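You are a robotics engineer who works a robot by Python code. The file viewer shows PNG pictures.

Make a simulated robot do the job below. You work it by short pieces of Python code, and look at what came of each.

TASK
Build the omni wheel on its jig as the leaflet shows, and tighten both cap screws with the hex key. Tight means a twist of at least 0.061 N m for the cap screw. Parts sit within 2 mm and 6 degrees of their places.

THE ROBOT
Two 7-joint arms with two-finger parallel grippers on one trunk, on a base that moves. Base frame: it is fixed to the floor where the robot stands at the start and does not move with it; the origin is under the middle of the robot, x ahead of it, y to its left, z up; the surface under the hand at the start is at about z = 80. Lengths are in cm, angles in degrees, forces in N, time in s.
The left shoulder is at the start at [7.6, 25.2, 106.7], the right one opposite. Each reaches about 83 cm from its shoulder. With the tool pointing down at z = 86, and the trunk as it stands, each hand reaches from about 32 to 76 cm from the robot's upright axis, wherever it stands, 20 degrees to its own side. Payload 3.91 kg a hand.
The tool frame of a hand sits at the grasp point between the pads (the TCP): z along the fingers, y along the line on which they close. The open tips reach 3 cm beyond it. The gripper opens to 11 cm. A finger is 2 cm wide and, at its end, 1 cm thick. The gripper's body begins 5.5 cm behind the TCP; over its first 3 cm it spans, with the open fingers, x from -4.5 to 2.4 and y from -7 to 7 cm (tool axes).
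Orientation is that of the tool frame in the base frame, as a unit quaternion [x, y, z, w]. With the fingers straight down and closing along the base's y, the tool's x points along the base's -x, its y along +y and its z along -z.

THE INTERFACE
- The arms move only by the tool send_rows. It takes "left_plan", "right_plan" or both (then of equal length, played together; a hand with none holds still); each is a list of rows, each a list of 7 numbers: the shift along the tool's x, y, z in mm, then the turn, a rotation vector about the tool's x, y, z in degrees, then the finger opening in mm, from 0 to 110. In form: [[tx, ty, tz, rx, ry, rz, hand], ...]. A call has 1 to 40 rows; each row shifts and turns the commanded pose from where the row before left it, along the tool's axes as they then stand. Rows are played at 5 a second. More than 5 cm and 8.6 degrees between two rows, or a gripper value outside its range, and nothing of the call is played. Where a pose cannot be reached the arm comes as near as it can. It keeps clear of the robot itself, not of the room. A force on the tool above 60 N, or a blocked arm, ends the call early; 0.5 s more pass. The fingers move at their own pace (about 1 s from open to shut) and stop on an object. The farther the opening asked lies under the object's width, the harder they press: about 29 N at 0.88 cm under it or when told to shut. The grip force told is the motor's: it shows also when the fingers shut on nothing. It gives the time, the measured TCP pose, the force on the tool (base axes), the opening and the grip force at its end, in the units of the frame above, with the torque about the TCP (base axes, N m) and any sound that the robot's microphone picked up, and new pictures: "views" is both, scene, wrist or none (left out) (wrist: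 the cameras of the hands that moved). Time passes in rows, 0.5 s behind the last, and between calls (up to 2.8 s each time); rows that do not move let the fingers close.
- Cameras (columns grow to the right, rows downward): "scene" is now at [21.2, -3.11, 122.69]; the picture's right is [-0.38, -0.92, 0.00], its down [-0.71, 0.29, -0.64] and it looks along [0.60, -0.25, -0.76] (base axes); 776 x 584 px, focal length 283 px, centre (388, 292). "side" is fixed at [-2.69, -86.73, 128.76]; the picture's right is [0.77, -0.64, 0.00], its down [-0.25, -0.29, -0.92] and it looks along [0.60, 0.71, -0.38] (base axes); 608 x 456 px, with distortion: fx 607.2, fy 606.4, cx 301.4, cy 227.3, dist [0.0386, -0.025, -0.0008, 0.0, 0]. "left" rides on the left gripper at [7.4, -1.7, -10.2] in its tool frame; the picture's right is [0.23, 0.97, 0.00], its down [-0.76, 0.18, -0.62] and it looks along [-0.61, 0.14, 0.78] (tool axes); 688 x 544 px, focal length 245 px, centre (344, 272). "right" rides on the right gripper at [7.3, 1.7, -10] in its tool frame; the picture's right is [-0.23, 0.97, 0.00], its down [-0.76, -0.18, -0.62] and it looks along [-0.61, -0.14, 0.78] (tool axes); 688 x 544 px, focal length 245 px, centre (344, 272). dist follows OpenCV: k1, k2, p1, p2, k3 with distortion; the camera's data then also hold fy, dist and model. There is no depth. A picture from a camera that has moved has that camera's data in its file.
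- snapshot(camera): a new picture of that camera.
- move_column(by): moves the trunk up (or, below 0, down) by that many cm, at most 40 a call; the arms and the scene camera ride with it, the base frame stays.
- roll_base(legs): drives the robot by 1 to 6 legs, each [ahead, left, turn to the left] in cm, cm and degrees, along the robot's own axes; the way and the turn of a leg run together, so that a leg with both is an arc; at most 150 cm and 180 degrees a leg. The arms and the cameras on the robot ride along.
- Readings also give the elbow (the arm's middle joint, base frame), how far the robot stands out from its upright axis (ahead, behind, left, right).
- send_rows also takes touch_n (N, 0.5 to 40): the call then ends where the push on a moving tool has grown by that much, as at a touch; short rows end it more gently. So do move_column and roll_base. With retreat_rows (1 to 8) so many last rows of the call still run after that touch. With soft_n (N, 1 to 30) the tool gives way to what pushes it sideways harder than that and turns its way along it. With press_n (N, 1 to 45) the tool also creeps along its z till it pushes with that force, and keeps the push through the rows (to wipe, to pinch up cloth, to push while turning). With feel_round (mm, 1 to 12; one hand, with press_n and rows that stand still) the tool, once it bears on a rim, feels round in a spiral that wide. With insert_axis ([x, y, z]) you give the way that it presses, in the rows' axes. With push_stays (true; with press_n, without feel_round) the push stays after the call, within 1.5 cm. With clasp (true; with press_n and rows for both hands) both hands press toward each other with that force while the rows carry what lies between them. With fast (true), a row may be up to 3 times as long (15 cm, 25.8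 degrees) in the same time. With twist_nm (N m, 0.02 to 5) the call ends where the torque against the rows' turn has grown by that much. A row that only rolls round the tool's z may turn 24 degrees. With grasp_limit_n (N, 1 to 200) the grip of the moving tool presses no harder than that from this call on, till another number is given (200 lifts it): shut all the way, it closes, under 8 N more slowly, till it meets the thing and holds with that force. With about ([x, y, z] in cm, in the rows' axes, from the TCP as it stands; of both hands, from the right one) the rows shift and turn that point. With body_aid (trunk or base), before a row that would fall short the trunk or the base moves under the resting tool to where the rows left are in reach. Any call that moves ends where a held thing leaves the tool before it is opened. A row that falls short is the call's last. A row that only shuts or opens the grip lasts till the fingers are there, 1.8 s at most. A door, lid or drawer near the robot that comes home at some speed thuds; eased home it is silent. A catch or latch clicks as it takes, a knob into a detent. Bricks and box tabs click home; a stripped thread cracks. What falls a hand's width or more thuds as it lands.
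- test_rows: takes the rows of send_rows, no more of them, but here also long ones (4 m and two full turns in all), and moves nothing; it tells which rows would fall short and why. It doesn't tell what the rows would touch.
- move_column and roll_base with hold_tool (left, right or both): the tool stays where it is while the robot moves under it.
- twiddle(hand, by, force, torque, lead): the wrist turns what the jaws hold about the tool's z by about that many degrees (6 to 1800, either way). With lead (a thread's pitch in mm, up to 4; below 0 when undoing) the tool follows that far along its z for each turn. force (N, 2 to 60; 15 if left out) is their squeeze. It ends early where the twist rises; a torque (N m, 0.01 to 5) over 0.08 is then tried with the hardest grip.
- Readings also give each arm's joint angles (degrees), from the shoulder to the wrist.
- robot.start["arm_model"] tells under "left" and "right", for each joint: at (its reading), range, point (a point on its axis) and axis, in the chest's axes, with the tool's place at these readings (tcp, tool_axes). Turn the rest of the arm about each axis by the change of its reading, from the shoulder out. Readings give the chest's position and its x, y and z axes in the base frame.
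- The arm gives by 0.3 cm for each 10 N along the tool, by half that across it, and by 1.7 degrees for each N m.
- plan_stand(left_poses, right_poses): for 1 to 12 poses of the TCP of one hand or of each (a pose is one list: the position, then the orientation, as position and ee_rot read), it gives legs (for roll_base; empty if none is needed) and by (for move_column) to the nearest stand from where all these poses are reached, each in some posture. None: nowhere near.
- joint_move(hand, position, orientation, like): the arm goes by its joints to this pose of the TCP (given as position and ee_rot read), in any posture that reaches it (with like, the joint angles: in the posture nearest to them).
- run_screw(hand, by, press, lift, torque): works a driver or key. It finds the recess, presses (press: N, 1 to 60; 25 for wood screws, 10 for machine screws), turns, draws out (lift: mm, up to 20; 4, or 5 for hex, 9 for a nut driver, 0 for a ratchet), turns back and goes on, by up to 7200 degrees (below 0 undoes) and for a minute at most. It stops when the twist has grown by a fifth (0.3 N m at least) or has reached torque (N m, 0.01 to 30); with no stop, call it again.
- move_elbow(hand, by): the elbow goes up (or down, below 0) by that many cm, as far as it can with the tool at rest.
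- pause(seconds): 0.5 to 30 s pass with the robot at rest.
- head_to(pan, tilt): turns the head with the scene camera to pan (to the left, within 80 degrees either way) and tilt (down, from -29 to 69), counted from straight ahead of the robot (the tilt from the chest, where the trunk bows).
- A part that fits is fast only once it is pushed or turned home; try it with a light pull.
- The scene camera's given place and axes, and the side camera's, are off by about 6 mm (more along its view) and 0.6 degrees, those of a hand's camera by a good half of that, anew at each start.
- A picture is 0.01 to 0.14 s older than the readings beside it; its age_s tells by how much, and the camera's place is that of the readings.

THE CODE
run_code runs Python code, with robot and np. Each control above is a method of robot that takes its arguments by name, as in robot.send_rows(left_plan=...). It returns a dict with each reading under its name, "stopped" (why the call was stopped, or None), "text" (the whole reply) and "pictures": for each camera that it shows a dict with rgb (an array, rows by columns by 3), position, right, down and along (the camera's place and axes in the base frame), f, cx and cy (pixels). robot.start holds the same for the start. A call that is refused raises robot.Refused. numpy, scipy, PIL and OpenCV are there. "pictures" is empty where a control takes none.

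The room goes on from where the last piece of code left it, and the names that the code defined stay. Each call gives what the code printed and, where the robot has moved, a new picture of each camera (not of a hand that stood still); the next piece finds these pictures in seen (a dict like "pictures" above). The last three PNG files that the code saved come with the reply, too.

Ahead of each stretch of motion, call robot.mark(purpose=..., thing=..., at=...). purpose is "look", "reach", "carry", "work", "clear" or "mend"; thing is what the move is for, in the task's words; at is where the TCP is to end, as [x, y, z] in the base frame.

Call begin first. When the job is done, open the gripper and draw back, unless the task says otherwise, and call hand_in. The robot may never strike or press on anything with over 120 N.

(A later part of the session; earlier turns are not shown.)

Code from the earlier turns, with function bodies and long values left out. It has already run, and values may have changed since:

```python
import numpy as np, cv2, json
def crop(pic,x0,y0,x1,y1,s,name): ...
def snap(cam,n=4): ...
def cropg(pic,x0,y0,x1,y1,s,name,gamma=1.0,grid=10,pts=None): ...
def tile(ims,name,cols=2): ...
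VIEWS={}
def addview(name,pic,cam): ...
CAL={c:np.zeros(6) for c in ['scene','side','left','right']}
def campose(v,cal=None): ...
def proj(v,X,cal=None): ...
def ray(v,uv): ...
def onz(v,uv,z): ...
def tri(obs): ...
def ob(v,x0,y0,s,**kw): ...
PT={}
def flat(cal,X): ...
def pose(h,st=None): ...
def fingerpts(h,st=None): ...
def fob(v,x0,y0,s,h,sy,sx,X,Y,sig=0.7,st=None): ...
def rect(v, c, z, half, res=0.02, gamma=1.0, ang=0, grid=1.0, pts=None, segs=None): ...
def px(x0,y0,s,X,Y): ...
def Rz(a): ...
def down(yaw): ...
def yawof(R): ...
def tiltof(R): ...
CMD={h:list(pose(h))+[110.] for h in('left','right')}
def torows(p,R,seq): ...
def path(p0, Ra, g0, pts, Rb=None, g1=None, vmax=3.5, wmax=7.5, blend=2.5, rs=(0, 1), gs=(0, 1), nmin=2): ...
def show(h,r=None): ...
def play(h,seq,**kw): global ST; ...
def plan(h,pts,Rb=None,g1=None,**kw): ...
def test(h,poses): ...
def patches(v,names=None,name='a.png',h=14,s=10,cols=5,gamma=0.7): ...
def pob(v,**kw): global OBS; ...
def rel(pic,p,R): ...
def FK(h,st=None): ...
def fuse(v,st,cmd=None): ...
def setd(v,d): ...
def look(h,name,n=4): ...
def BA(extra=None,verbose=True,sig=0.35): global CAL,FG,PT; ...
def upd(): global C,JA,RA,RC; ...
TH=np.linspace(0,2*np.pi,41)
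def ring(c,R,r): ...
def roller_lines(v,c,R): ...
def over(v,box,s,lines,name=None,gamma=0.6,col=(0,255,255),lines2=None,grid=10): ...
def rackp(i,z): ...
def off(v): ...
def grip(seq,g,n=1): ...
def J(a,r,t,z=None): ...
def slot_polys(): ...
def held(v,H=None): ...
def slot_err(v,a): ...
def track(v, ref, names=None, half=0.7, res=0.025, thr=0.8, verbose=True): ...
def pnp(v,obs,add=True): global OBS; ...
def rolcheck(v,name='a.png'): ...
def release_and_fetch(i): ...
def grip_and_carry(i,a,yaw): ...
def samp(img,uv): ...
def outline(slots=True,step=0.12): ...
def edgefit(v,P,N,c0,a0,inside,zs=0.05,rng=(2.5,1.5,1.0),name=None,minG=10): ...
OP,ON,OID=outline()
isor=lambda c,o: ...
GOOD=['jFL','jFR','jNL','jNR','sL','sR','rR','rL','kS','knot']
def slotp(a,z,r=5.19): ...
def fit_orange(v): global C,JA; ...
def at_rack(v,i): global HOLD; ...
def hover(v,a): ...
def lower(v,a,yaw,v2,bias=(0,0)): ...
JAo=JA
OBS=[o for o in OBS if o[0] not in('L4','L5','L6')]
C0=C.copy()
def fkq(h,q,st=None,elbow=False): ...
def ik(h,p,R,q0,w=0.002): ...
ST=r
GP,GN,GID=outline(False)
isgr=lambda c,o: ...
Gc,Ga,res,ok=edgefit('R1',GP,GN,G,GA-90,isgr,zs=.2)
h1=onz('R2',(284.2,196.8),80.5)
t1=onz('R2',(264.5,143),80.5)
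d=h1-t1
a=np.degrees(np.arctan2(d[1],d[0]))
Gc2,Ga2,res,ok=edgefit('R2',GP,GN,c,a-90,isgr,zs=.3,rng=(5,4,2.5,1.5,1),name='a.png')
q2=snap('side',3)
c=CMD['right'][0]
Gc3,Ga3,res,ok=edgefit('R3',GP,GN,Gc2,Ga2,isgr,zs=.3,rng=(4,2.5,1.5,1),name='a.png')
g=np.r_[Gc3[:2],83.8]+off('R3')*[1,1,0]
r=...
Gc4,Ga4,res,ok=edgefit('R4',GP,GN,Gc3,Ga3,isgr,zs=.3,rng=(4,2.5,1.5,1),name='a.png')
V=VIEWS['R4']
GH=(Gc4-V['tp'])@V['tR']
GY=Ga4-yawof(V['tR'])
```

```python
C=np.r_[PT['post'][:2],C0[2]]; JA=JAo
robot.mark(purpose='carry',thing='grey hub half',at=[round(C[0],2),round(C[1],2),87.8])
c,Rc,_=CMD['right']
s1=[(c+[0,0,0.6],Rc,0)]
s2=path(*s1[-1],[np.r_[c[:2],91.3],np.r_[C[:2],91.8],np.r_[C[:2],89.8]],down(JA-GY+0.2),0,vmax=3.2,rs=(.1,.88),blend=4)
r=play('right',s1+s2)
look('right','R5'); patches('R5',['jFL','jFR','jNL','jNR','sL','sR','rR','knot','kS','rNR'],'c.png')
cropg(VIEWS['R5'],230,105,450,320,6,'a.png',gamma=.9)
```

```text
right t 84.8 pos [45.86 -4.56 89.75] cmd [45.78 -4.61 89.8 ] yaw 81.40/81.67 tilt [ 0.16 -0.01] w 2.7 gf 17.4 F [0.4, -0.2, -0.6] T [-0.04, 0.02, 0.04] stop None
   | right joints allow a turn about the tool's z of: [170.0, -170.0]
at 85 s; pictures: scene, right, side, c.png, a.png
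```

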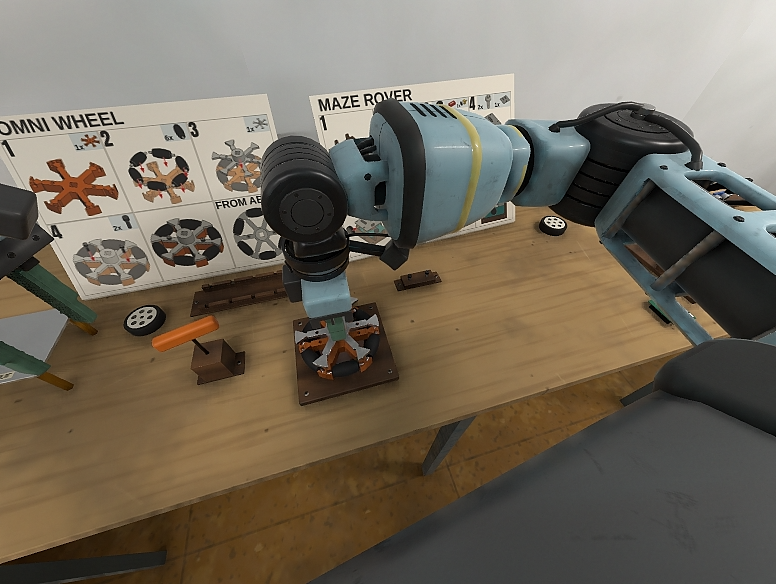

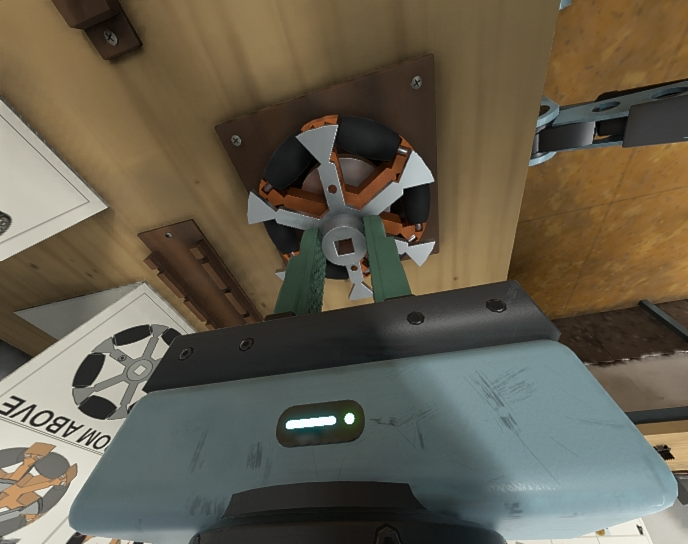

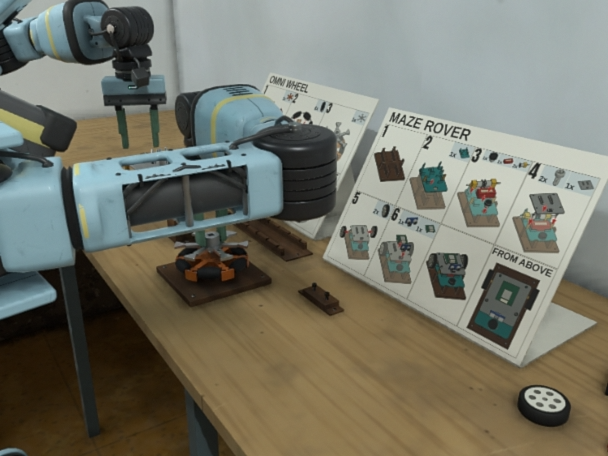

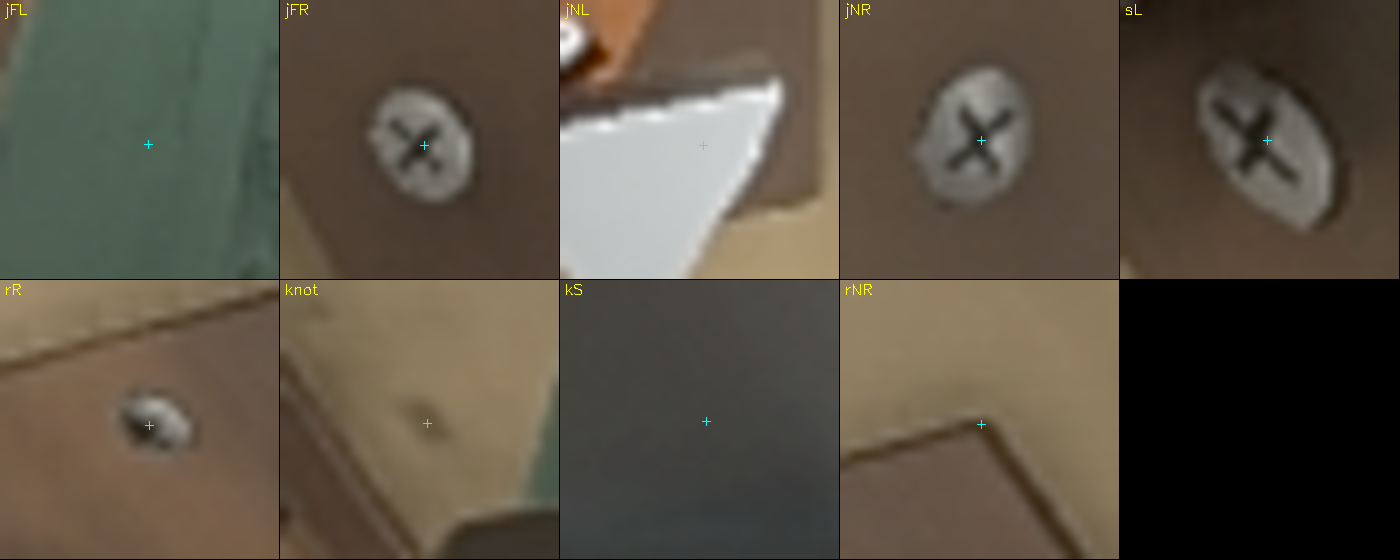

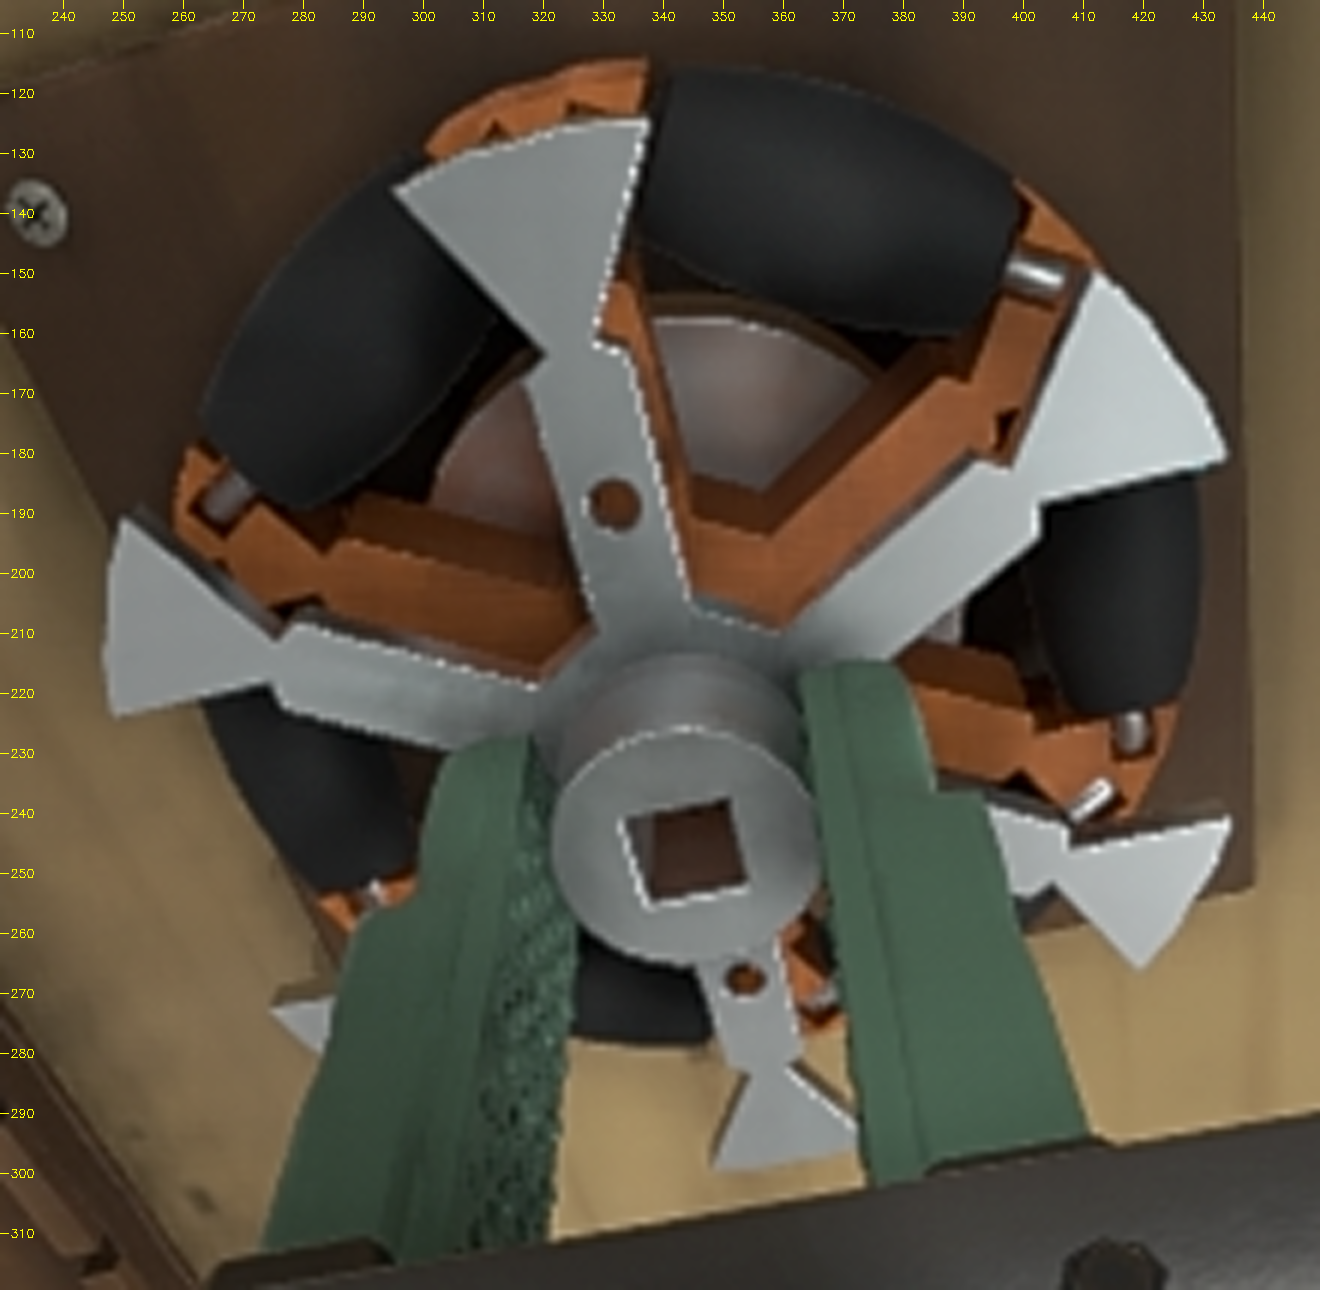

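```python
pob('R5',jFR=(419,147),jNR=(979,142),sL=(1254,141),rR=(146,429),knot=(426,420),rNR=(982,425))
s=BA(flat,verbose=False); print(CAL['right'],VIEWS['R5']['d'],PT['post'])
V=VIEWS['R5']
Gc5,Ga5,res,ok=edgefit('R5',GP,GN,V['tp']+V['tR']@GH,yawof(V['tR'])+GY,isgr,zs=.2,rng=(2.5,1.5,1))
isor2=lambda c,o:(c[:,0]>100)&(c[:,0]>1.5*c[:,1])&(c[:,0]>o[:,0]+10)&(o[:,2]<60)
Oc,Oa,res,ok=edgefit('R5',OP,ON,C,JA,isor2,zs=.1,rng=(2,1.5,1),name='a.png',minG=6)
print(Gc5,Ga5,Oc,Oa,Gc5-PT['post'],off('R5'),tiltof(V['tR']))
```

```text
[-0.109 -0.031 -0.941  0.092 -0.089  0.41 ] [-0.013 -0.004 -0.011  0.03   0.002 -0.013] [45.783 -4.612 85.259]
R5 edgefit [-0.015 -0.003  0.012 -0.026] n 356 rms 0.22 mean -0.18
R5 edgefit [-0.01   0.019  0.011  1.011] n 186 rms 0.29 mean -0.19
[45.815 -4.606 86.457] -8.501006492071962 [45.771 -4.592 83.981] -7.272590073682546 [0.031 0.005 1.198] [-0.078  0.014 -0.009] [0.06  0.076]
at 85 s; pictures: a.png
```

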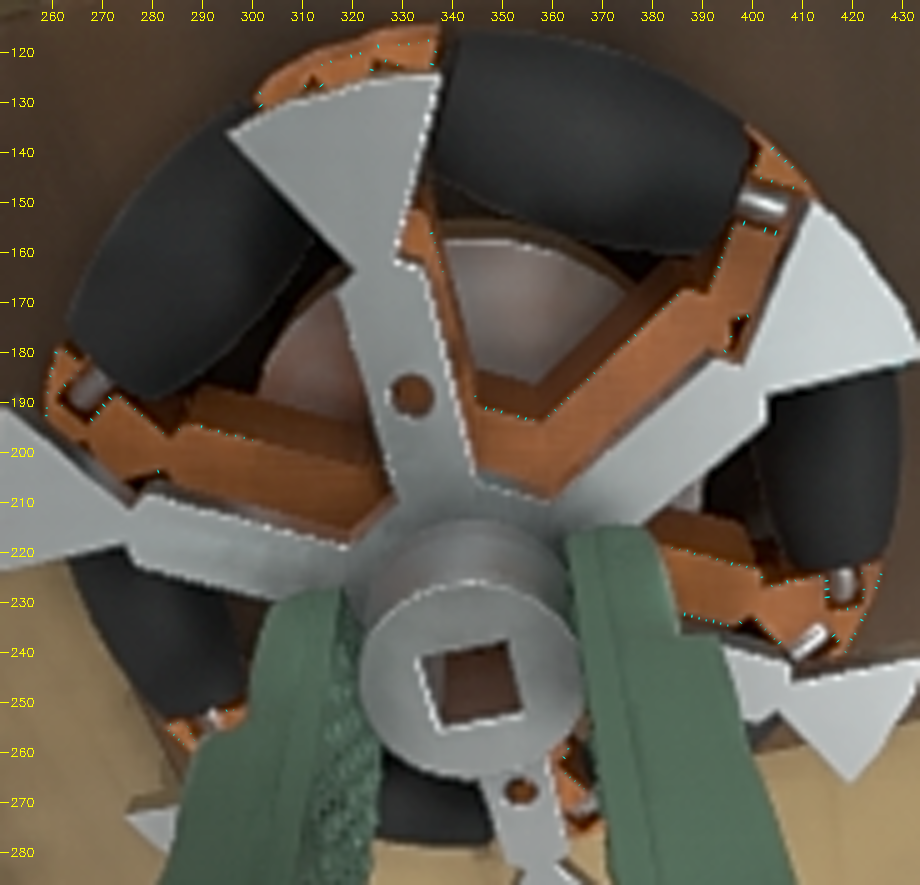

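```python
c=CMD['right'][0]-(Gc5-Oc); Rn=Rz(Oa-Ga5)@CMD['right'][1]
r=play('right',[(c+[0,0,z],Rn,0) for z in (2.2,1.95,1.75,1.55,1.35,1.1,0.85,0.65,0.5,0.4,0.3)],touch_n=6)
look('right','R6'); pnp('R6',track('R6',['R5'],GOOD),add=False); V=VIEWS['R6']
Gc6,Ga6,res,ok=edgefit('R6',GP,GN,V['tp']+V['tR']@GH,yawof(V['tR'])+GY,isgr,zs=.2,rng=(2.5,1.5,1))
print(Gc6-Oc,Ga6)
cropg(V,230,105,450,320,5,'a.png',gamma=.9)
q2=snap('side',3); cropg(q2,160,220,270,300,10,'b.png',gamma=.7)
```

```text
right t 87.2 pos [45.85 -4.64 87.84] cmd [45.74 -4.6  87.62] yaw 82.62/82.90 tilt [0.09 0.08] w 2.7 gf 17.5 F [0.2, 0.2, 5.8] T [-0.07, -0.04, 0.01] stop None
   | right joints allow a turn about the tool's z of: [170.0, -170.0]
{'jFR': 0.96, 'jNR': 0.96, 'sL': 0.96, 'rR': 0.95, 'knot': 0.97}
R6 d [-0.022  0.052 -0.04   0.038  0.011 -0.026] err {'jFR': 0.13, 'jNR': 0.17, 'sL': 0.14, 'rR': 0.22, 'knot': 0.33} off [-0.051  0.033 -0.202]
R6 edgefit [-0.011 -0.002  0.005 -0.033] n 366 rms 0.2 mean -0.17
[-0.022 -0.016  0.485] -7.138913399399558
at 87 s; pictures: scene, right, side, a.png, b.png
```

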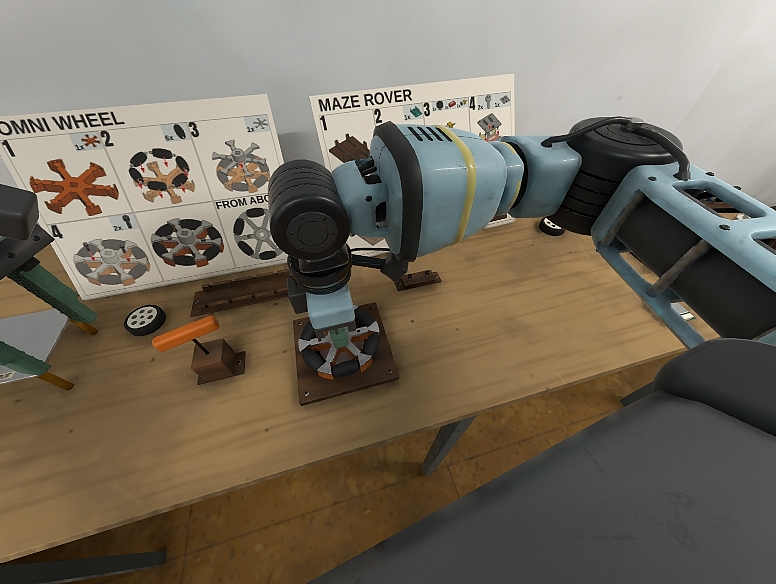

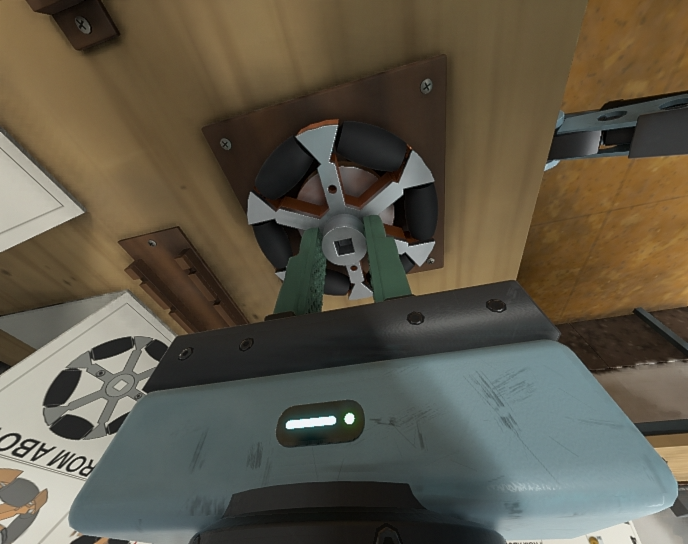

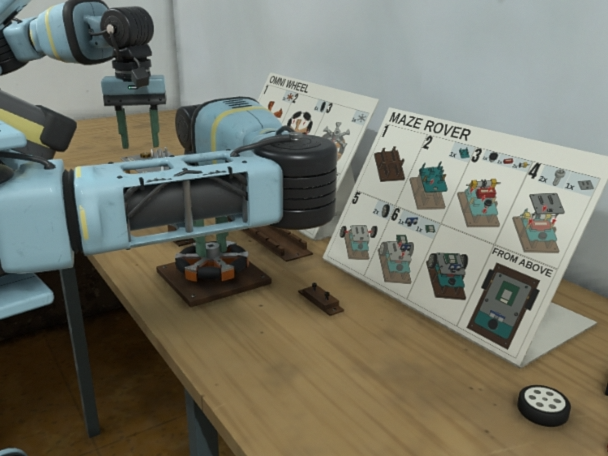

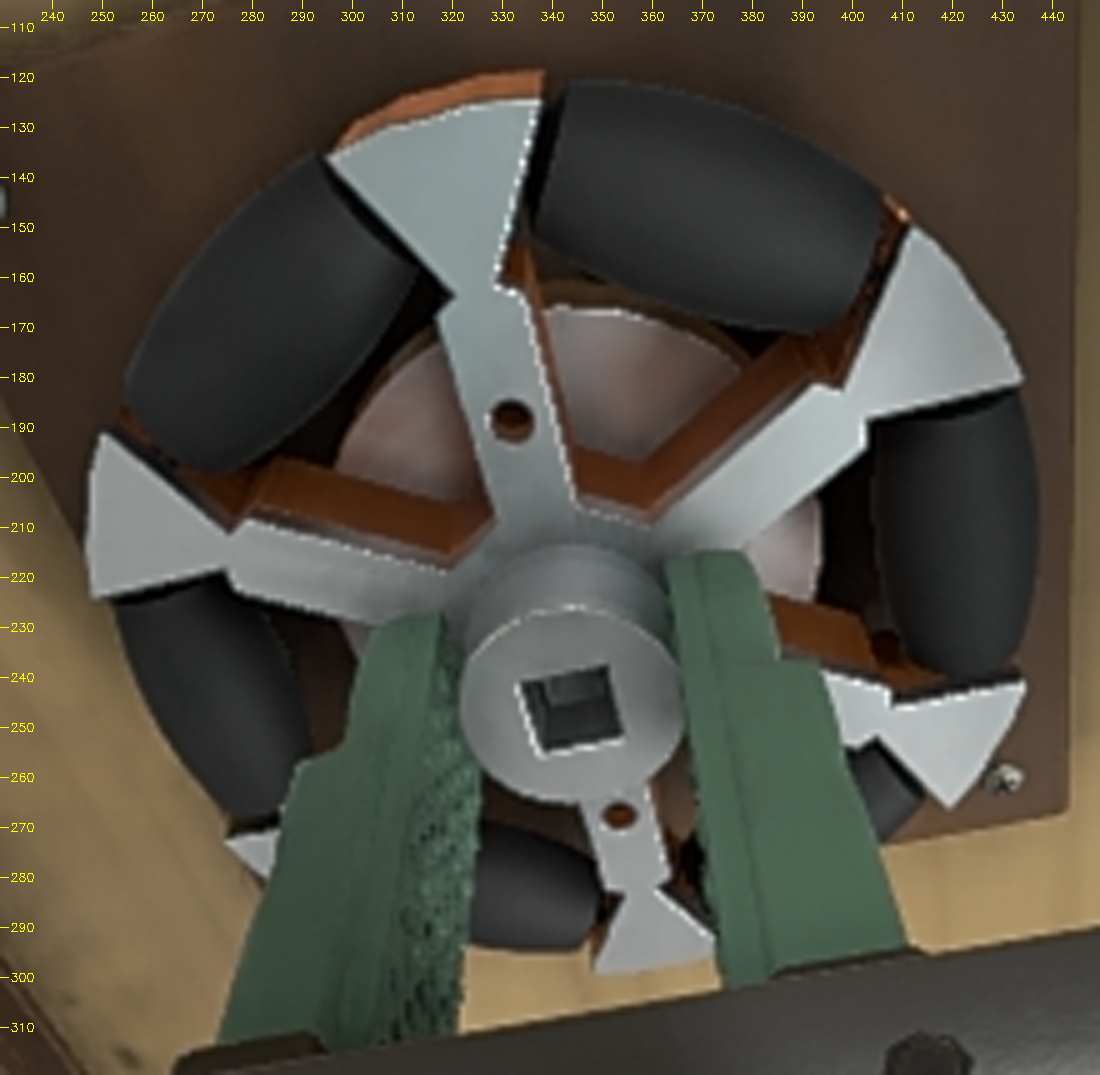

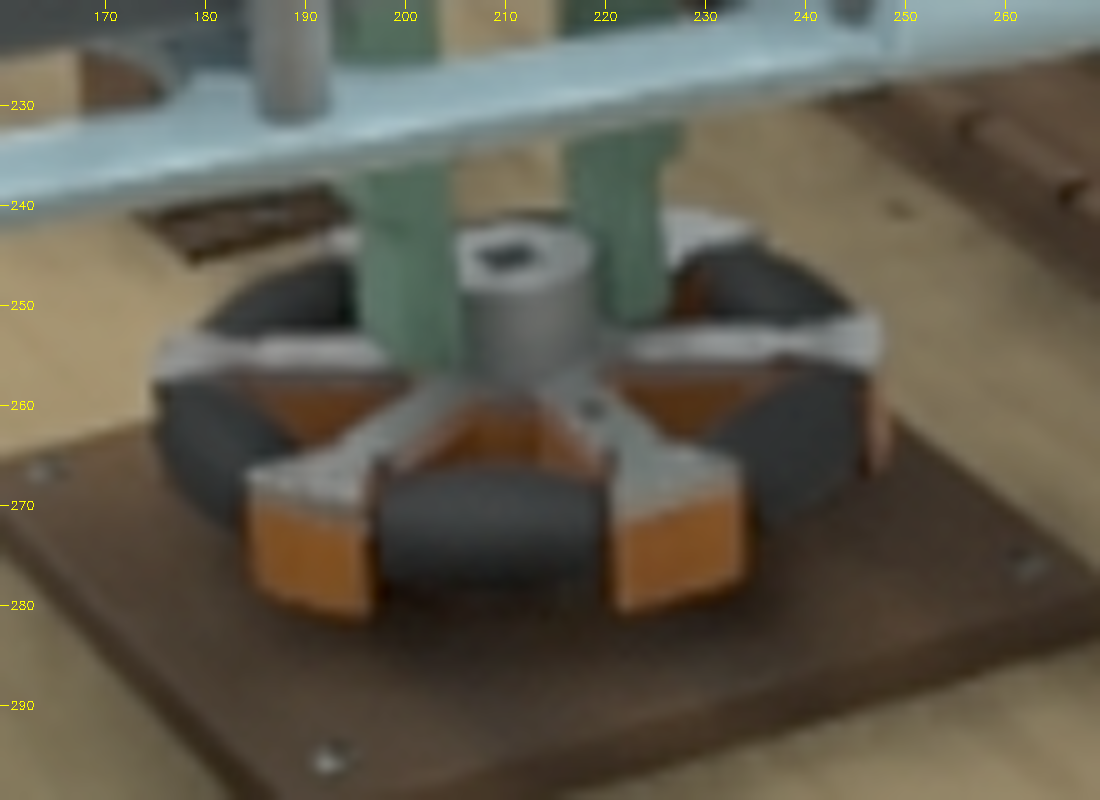

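```python
pnp('L5',track('L5',['L3'],GOOD),add=False)
tile([cropg(VIEWS['L3'],70,145,175,220,7,None,gamma=.6),cropg(VIEWS['L1'],0,0,105,75,7,None,gamma=.6),
      cropg(VIEWS['R4'],560,290,665,365,7,None,gamma=.6),cropg(VIEWS['L5'],50,150,155,225,7,None,gamma=.6)],'a.png')
tile([cropg(VIEWS['L21'],60,240,215,345,6,None,gamma=1),cropg(VIEWS['L12'],540,340,688,544,4,None,gamma=1)],'b.png')
```

```text
{'jFR': 0.98, 'jNL': 0.88, 'jNR': 0.97, 'kS': 0.9, 'sL': 0.98, 'sR': 0.99}
L5 d [-0.032  0.001 -0.011  0.006 -0.007 -0.049] err {'jFR': 0.29, 'jNL': 0.36, 'jNR': 0.16, 'kS': 0.33, 'sL': 0.15, 'sR': 0.32} off [ 0.044 -0.067 -0.007]
at 87 s; pictures: a.png, b.png
```

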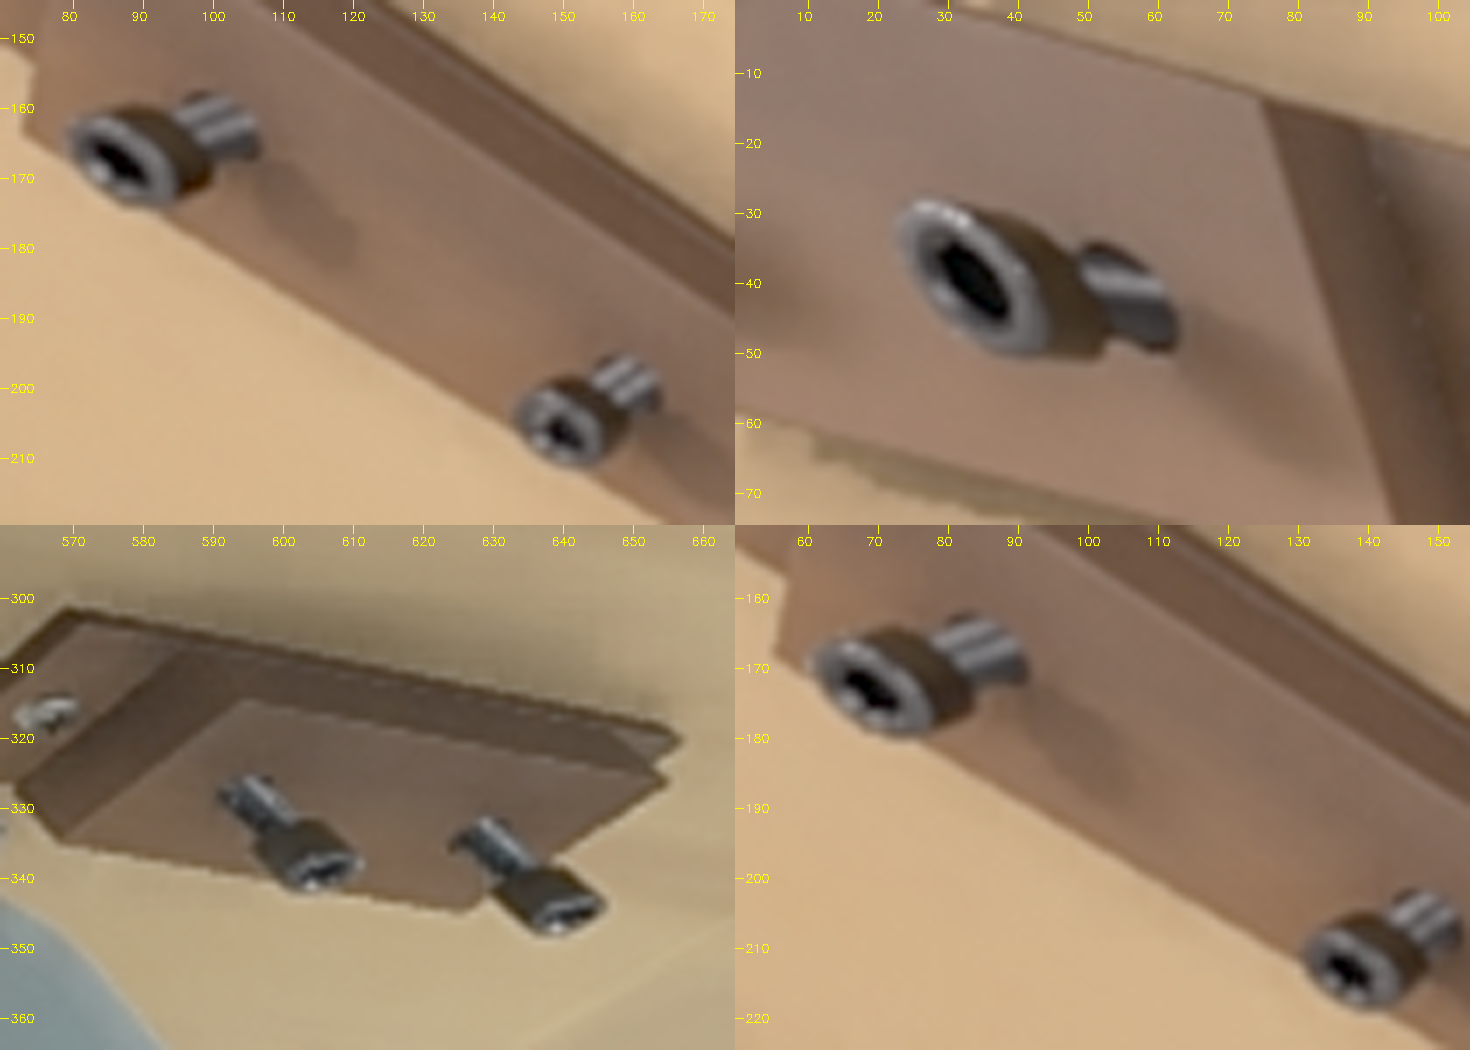

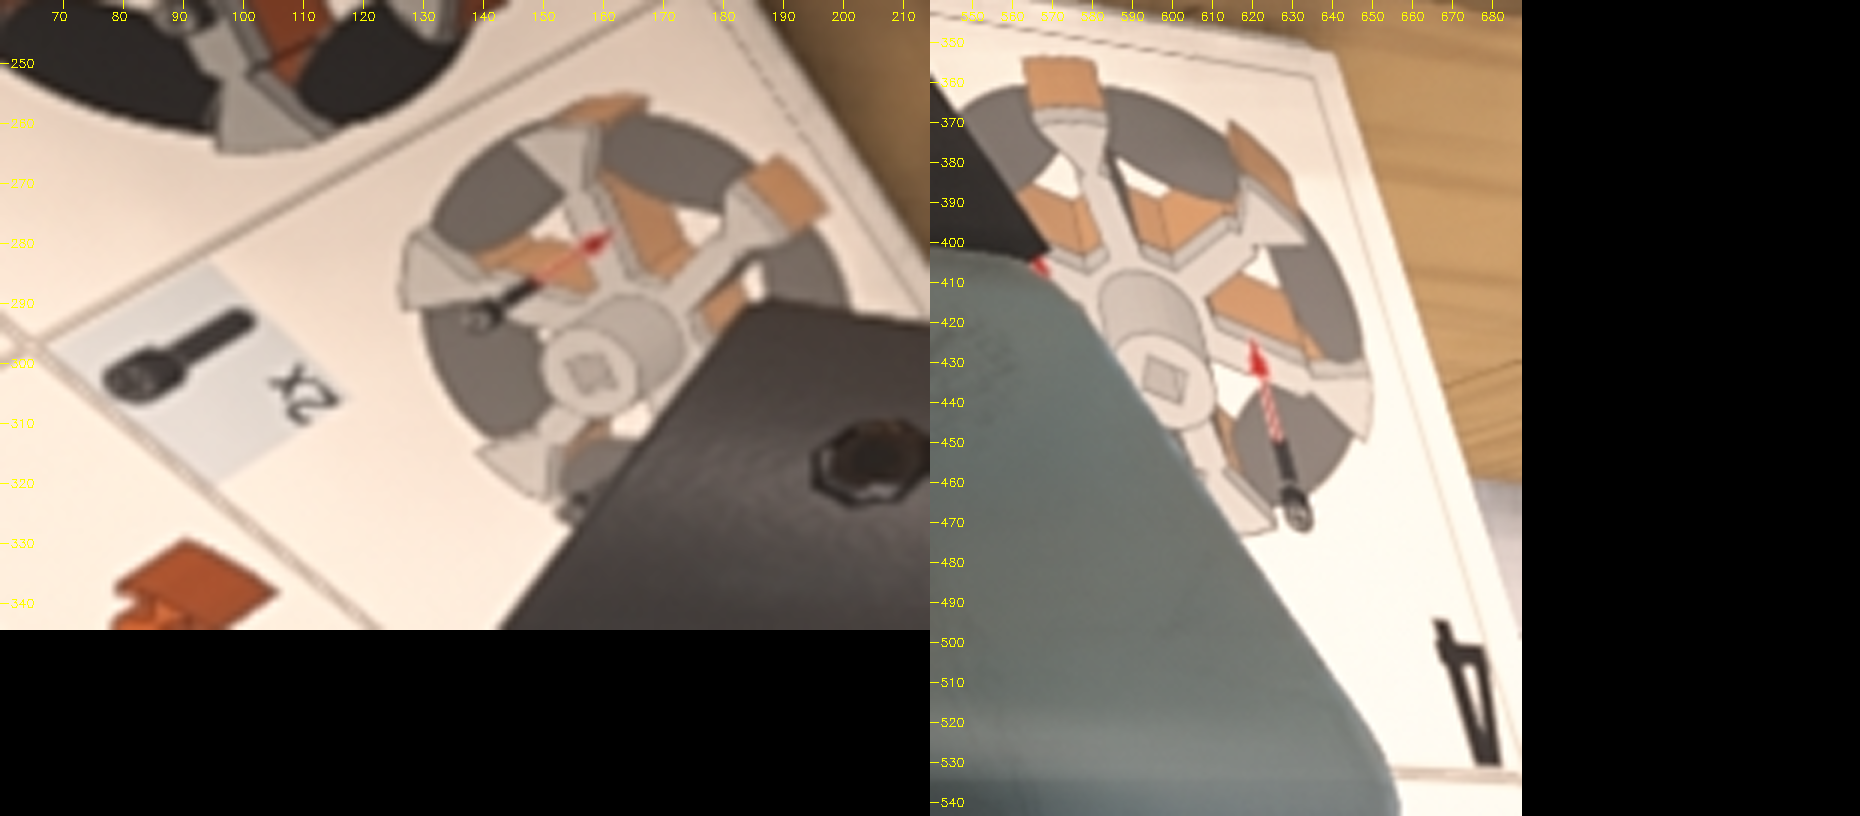

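```python
oR=[('L3',px(70,145,7,122,161)),('R4',px(560,290,7,324,346)),('L5',px(50,150,7,137,163))]
oL=[('L3',px(70,145,7,559,428)),('L1',px(0,0,7,238,276)),('R4',px(560,290,7,567,391)),('L5',px(50,150,7,615,445))]
SRt=tri(oR);SLt=tri(oL); print(SRt,[np.round(proj(v,SRt)-u,1) for v,u in oR]);print(SLt,[np.round(proj(v,SLt)-u,1) for v,u in oL])
bR=tri([('L3',px(70,145,7,228,126)),('R4',px(560,290,7,240,265))]); bL=tri([('L3',px(70,145,7,638,380)),('L1',px(0,0,7,395,297)),('R4',px(560,290,7,475,308))]); print(bR,bL)
def hring(c,r,R=np.eye(3)): return c+r*(np.outer(np.cos(TH),R[:,0])+np.outer(np.sin(TH),R[:,1]))
def hull(v,P):
    h=cv2.convexHull(proj(v,P).astype(np.float32))[:,0]; return np.vstack([h,h[:1]])
HR,HH=0.36,0.48
def screw_lines(v,top,L,ax=np.array([0,0,-1.])):
    return [proj(v,hring(top,HR)),hull(v,np.vstack([hring(top,HR),hring(top+ax*HH,HR)])),hull(v,np.vstack([hring(top+ax*HH,.2),hring(top+ax*L,.2)]))]
L=(SLt[2]-bL[2])
tile([over(v,b,7,screw_lines(v,SLt,L)+screw_lines(v,SRt,L)) for v,b in[('L3',(70,145,175,220)),('L1',(0,0,105,75)),('R4',(560,290,665,365)),('side0',(270,260,375,335))]],'a.png')
```

```text
[ 54.25  -24.639  82.347] [array([-0.2,  0.1]), array([ 0. , -0.3]), array([-0.1,  0.2])]
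[ 54.709 -21.08   82.35 ] [array([-0. ,  0.2]), array([-0.3,  0.3]), array([ 0.1, -0.4]), array([-0. ,  0.1])]
[ 54.286 -24.637  81.146] [ 54.716 -21.072  81.141]
at 87 s; pictures: a.png
```

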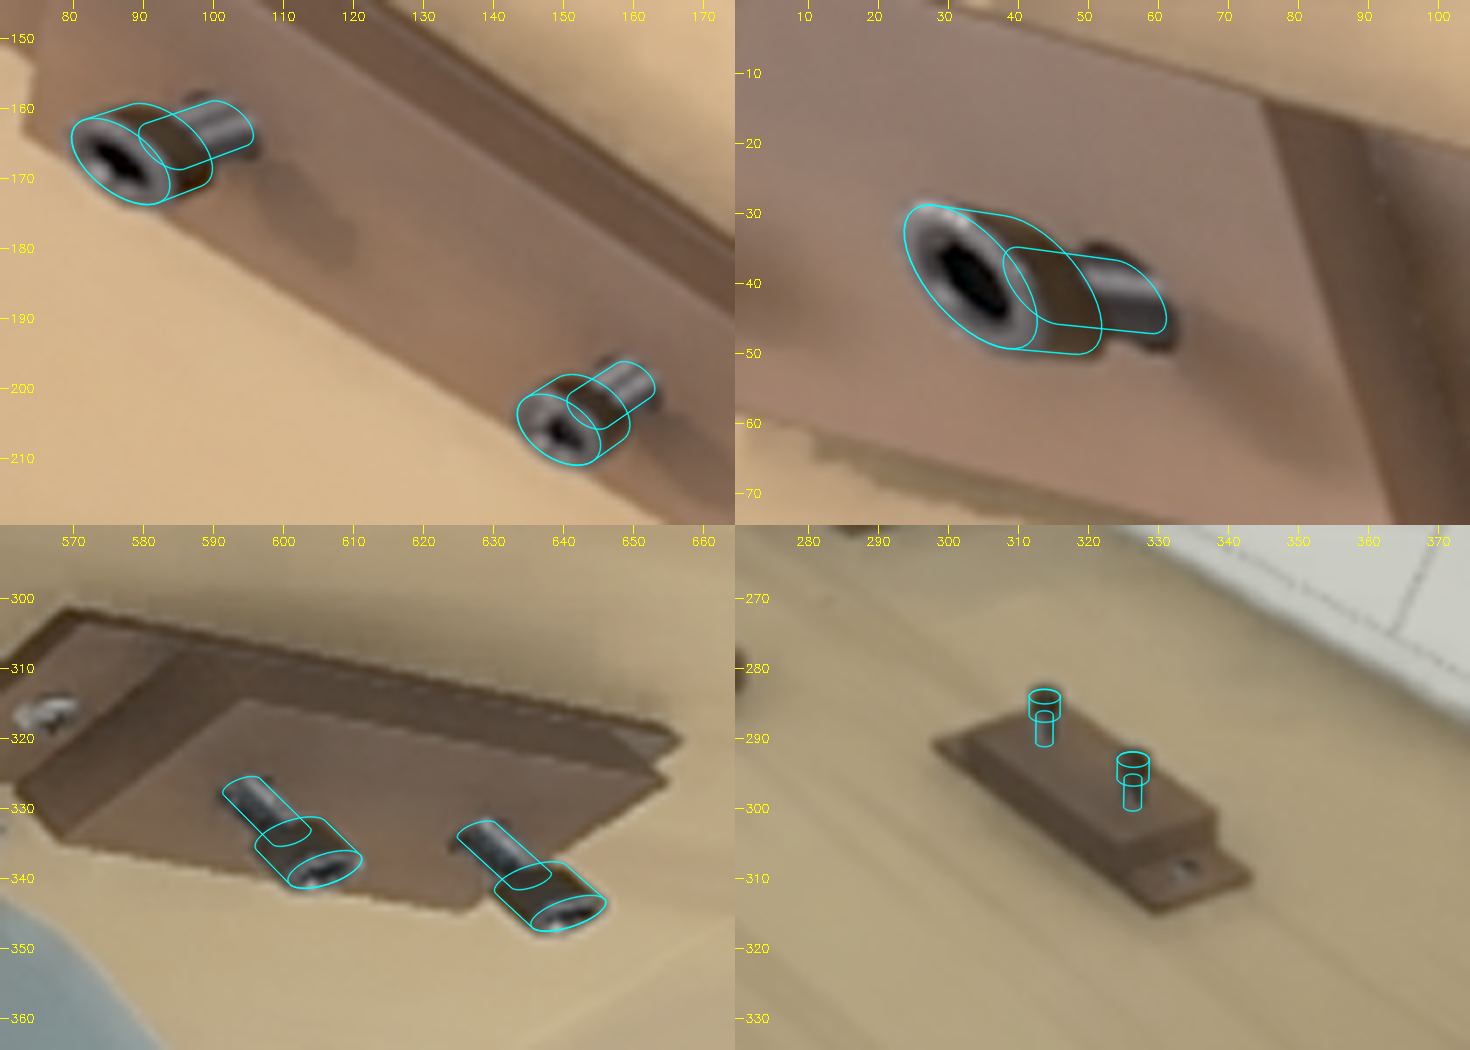

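```python
c,Rc,_=CMD['right']
robot.mark(purpose='clear',thing='grey hub half',at=(c+[0,0,0.12]).round(2).tolist())
play('right',[(c+[0,0,0.12],Rc,36)]*2)
robot.mark(purpose='reach',thing='first cap screw',at=[round(SLt[0],2),round(SLt[1],2),84.63])
s1=[(c+[0,0,0.8],Rc,36),(c+[0,0,2],Rc,36)]
g=np.r_[SLt[:2],86.2]+[-0.05,0.02,0]
r=play('right',s1+path(*s1[-1],[np.r_[c[:2],91],np.r_[g[:2],90],g],down(82.9),20,vmax=3,gs=(.25,.8),blend=2))
look('right','R7'); pnp('R7',track('R7',['R5','L3'],GOOD,thr=.75)); patches('R7',GOOD,'c.png')
over('R7',(280,100,420,290),6,screw_lines('R7',SLt,1.2)+screw_lines('R7',SRt,1.2),'a.png')
V=VIEWS['R7']; print((SLt-V['tp'])@V['tR'])
```

```text
right t 87.7 pos [45.77 -4.69 87.75] cmd [45.74 -4.6  87.74] yaw 82.62/82.90 tilt [0.09 0.08] w 3.6 gf 0.0 F [1.1, 0.3, 0.6] T [0.0, -0.02, 0.02] stop None
   | right joints allow a turn about the tool's z of: [170.0, -170.0]
right t 90.5 pos [ 54.69 -21.01  86.24] cmd [ 54.66 -21.06  86.2 ] yaw 82.62/82.90 tilt [-0.41 -0.05] w 1.89 gf 0.1 F [0.3, 0.5, 0.1] T [-0.02, -0.01, 0.01] stop None
   | right joints allow a turn about the tool's z of: [200.0, -140.0]
{}
Traceback (most recent call last):
  File "code53", line 9, in <module>
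    look('right','R7'); pnp('R7',track('R7',['R5','L3'],GOOD,thr=.75)); patches('R7',GOOD,'c.png')
                        ~~~^^^^^^^^^^^^^^^^^^^^^^^^^^^^^^^^^^^^^^^^^^^
  File "code21", line 31, in pnp
    s=least_squares(res,np.zeros(6),loss='soft_l1',f_scale=2); setd(v,s.x); e=proj(v,X)-U
  File "code21", line 30, in res
    def res(d): setd(v,d); return np.r_[((proj(v,X)-U)/w).ravel(),d/np.array([.06,.06,.06,.08,.08,.08])]
                                          ~~~~^^^^^
  File "code6", line 12, in proj
    V=VIEWS[v]; p,Rc=campose(v,cal); q=(np.atleast_2d(X)-p)@Rc
                                        ~~~~~~~~~~~~~~~~^~
ValueError: operands could not be broadcast together with shapes (1,0) (3,)
at 91 s; pictures: scene, right, side
```

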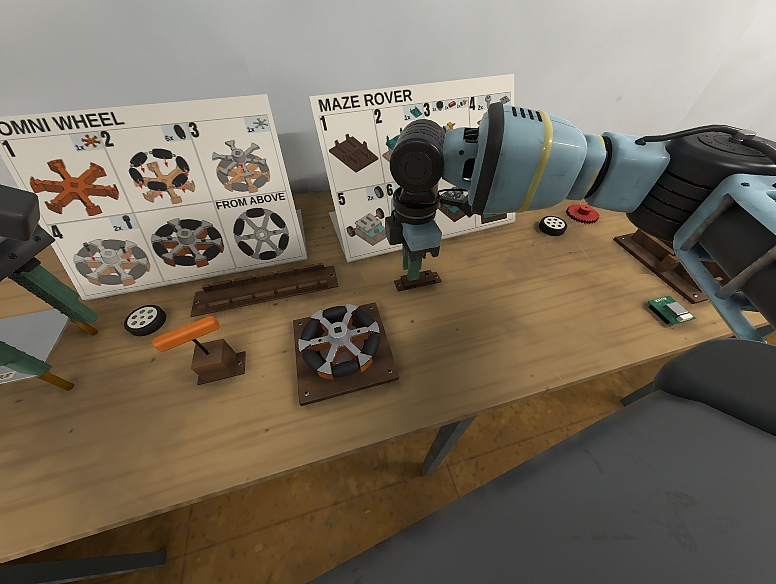

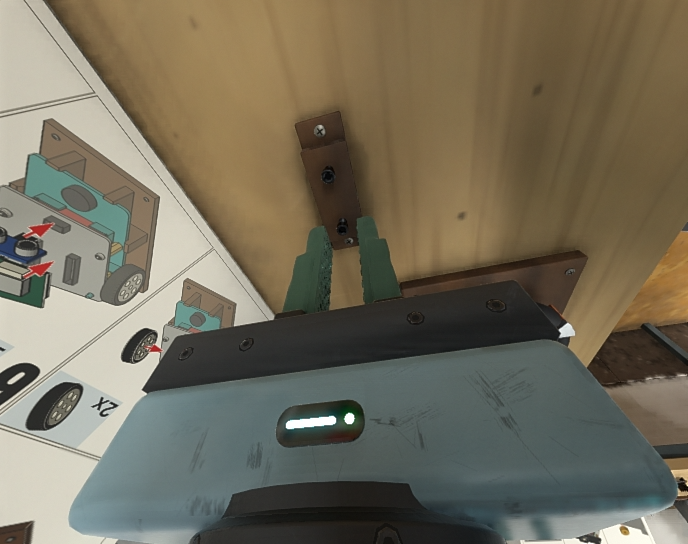

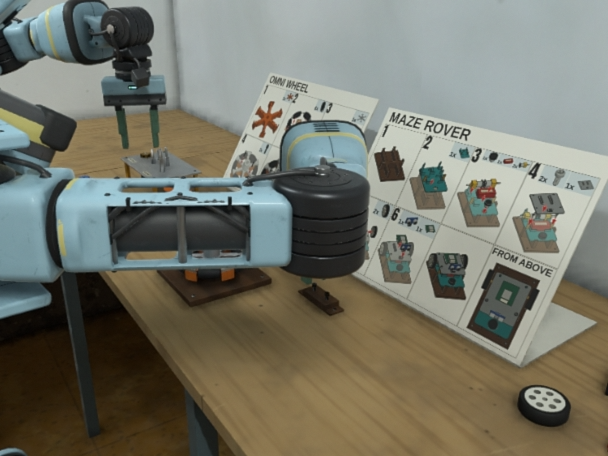

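```python
patches('R7',['sL','sR','jNR'],'c.png')
over('R7',(295,150,385,265),10,screw_lines('R7',SLt,1.2)+screw_lines('R7',SRt,1.2),'a.png')
V=VIEWS['R7']; print((SLt-V['tp'])@V['tR'],tiltof(V['tR']),off('R7'))
```

```text
[-0.002  0.013  3.921] [-0.29  -0.069] [-0.082  0.019 -0.07 ]
at 91 s; pictures: c.png, a.png
```

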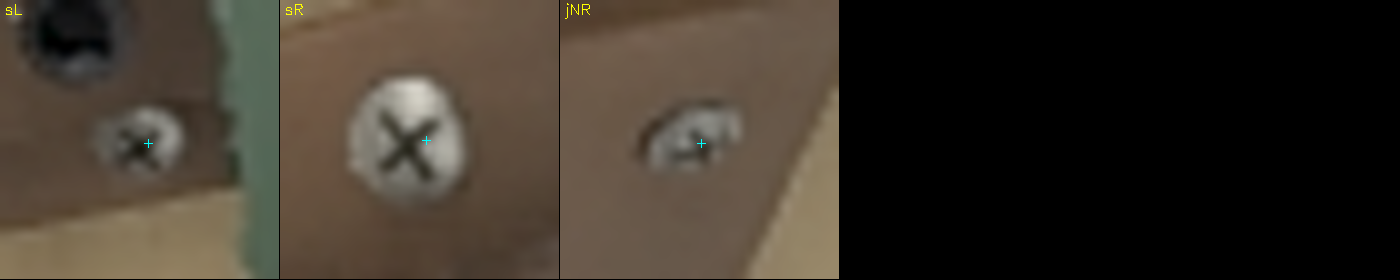

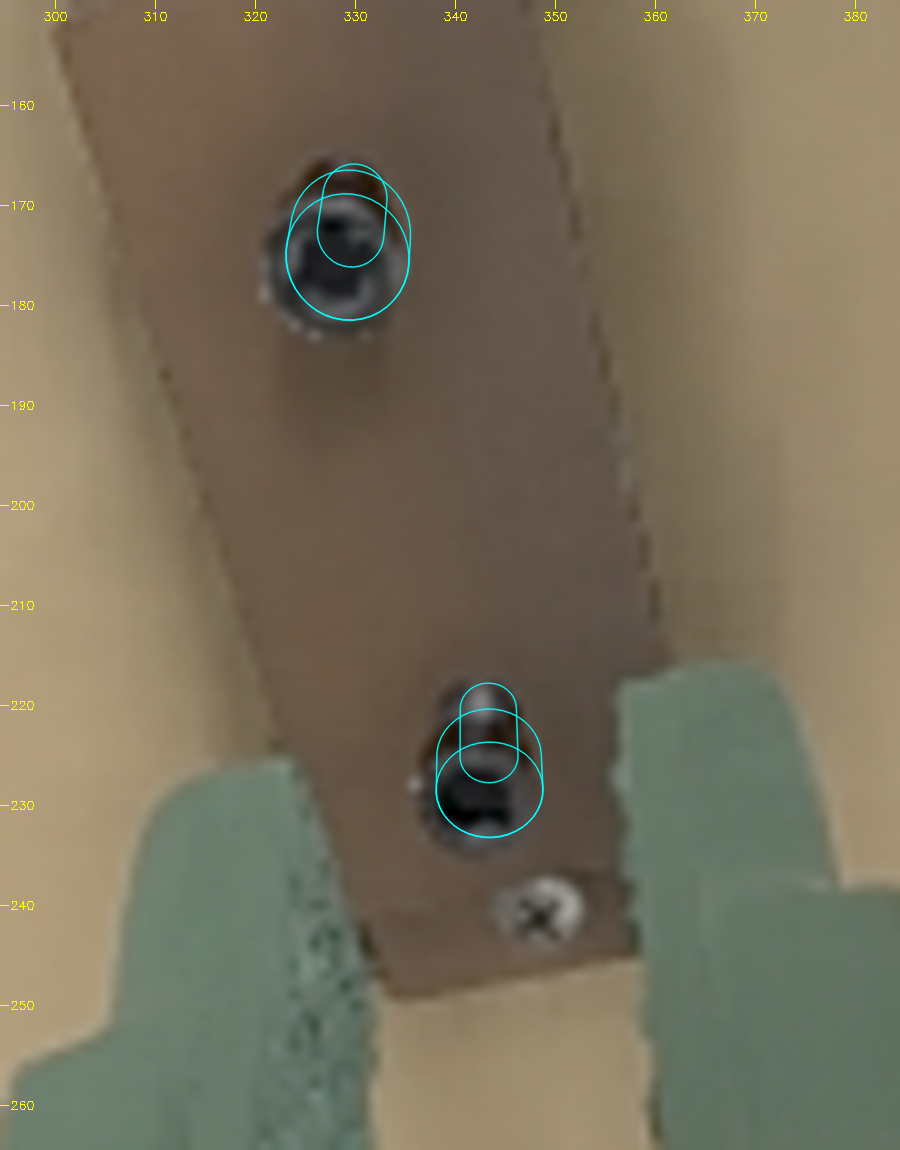

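```python
pob('R7',sL=(137,147),sR=(408,144),jNR=(698,151))
pnp('R7',{k:u for v,k,u in OBS if v=='R7'},add=False)
V=VIEWS['R5']; YC=((Gc5-V['tp'])@V['tR'])[1]; print('finger middle',YC)
V=VIEWS['R7']; S1=onz('R7',(342.6,229.8),82.35); S2=onz('R7',(328.3,176.9),82.35); print(S1,S2,(S1-V['tp'])@V['tR'])
e=V['tp']+V['tR']@[0,YC,2.3]-S1; print(e)
g=CMD['right'][0]-e
r=play('right',plan('right',[g],vmax=0.6),touch_n=5)
if not r['stopped']:
    r=play('right',[(CMD['right'][0],CMD['right'][1],0)]*2,grasp_limit_n=15)
look('right','R8'); pnp('R8',track('R8',['R7'],GOOD,thr=.75),add=False)
over('R8',(295,170,385,285),10,screw_lines('R8',S1,1.2)+screw_lines('R8',S2,1.2),'a.png')
V=VIEWS['R8']; SH=(S1-V['tp'])@V['tR']; print(SH,tiltof(V['tR']))
```

```text
R7 d [-0.081  0.022 -0.057 -0.012 -0.015 -0.008] err {'sL': 0.09, 'sR': 0.32, 'jNR': 0.28} off [-0.002 -0.003 -0.014]
finger middle 0.04970940934825413
[ 54.724 -21.067  82.35 ] [ 54.265 -24.607  82.35 ] [-0.006 -0.082  3.863]
[-0.123  0.013  1.564]
right t 91.8 pos [ 54.77 -21.06  84.71] cmd [ 54.78 -21.07  84.64] yaw 82.62/82.90 tilt [-0.32  0.02] w 1.89 gf 0.1 F [0.4, 0.3, 0.0] T [0.01, 0.0, -0.04] stop None
   | right joints allow a turn about the tool's z of: [200.0, -140.0]
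right t 93.0 pos [ 54.81 -20.94  84.74] cmd [ 54.78 -21.07  84.64] yaw 82.78/82.90 tilt [ 0.07 -0.25] w 0.76 gf 13.3 F [0.1, -0.7, -0.1] T [0.0, 0.01, 0.0] stop None
   | left_mean force: [0.01, 0.04, -0.24]
   | right_mean force: [0.02, -0.03, 0.16]
   | right joints allow a turn about the tool's z of: [200.0, -140.0]
{'sR': 0.98, 'jNR': 0.91}
R8 d [-0.018  0.008 -0.065 -0.015 -0.022 -0.026] err {'sR': 0.21, 'jNR': 0.22} off [-0.03  -0.046 -0.013]
[0.042 0.087 2.299] [ 0.062 -0.225]
at 93 s; pictures: scene, right, side, a.png
```

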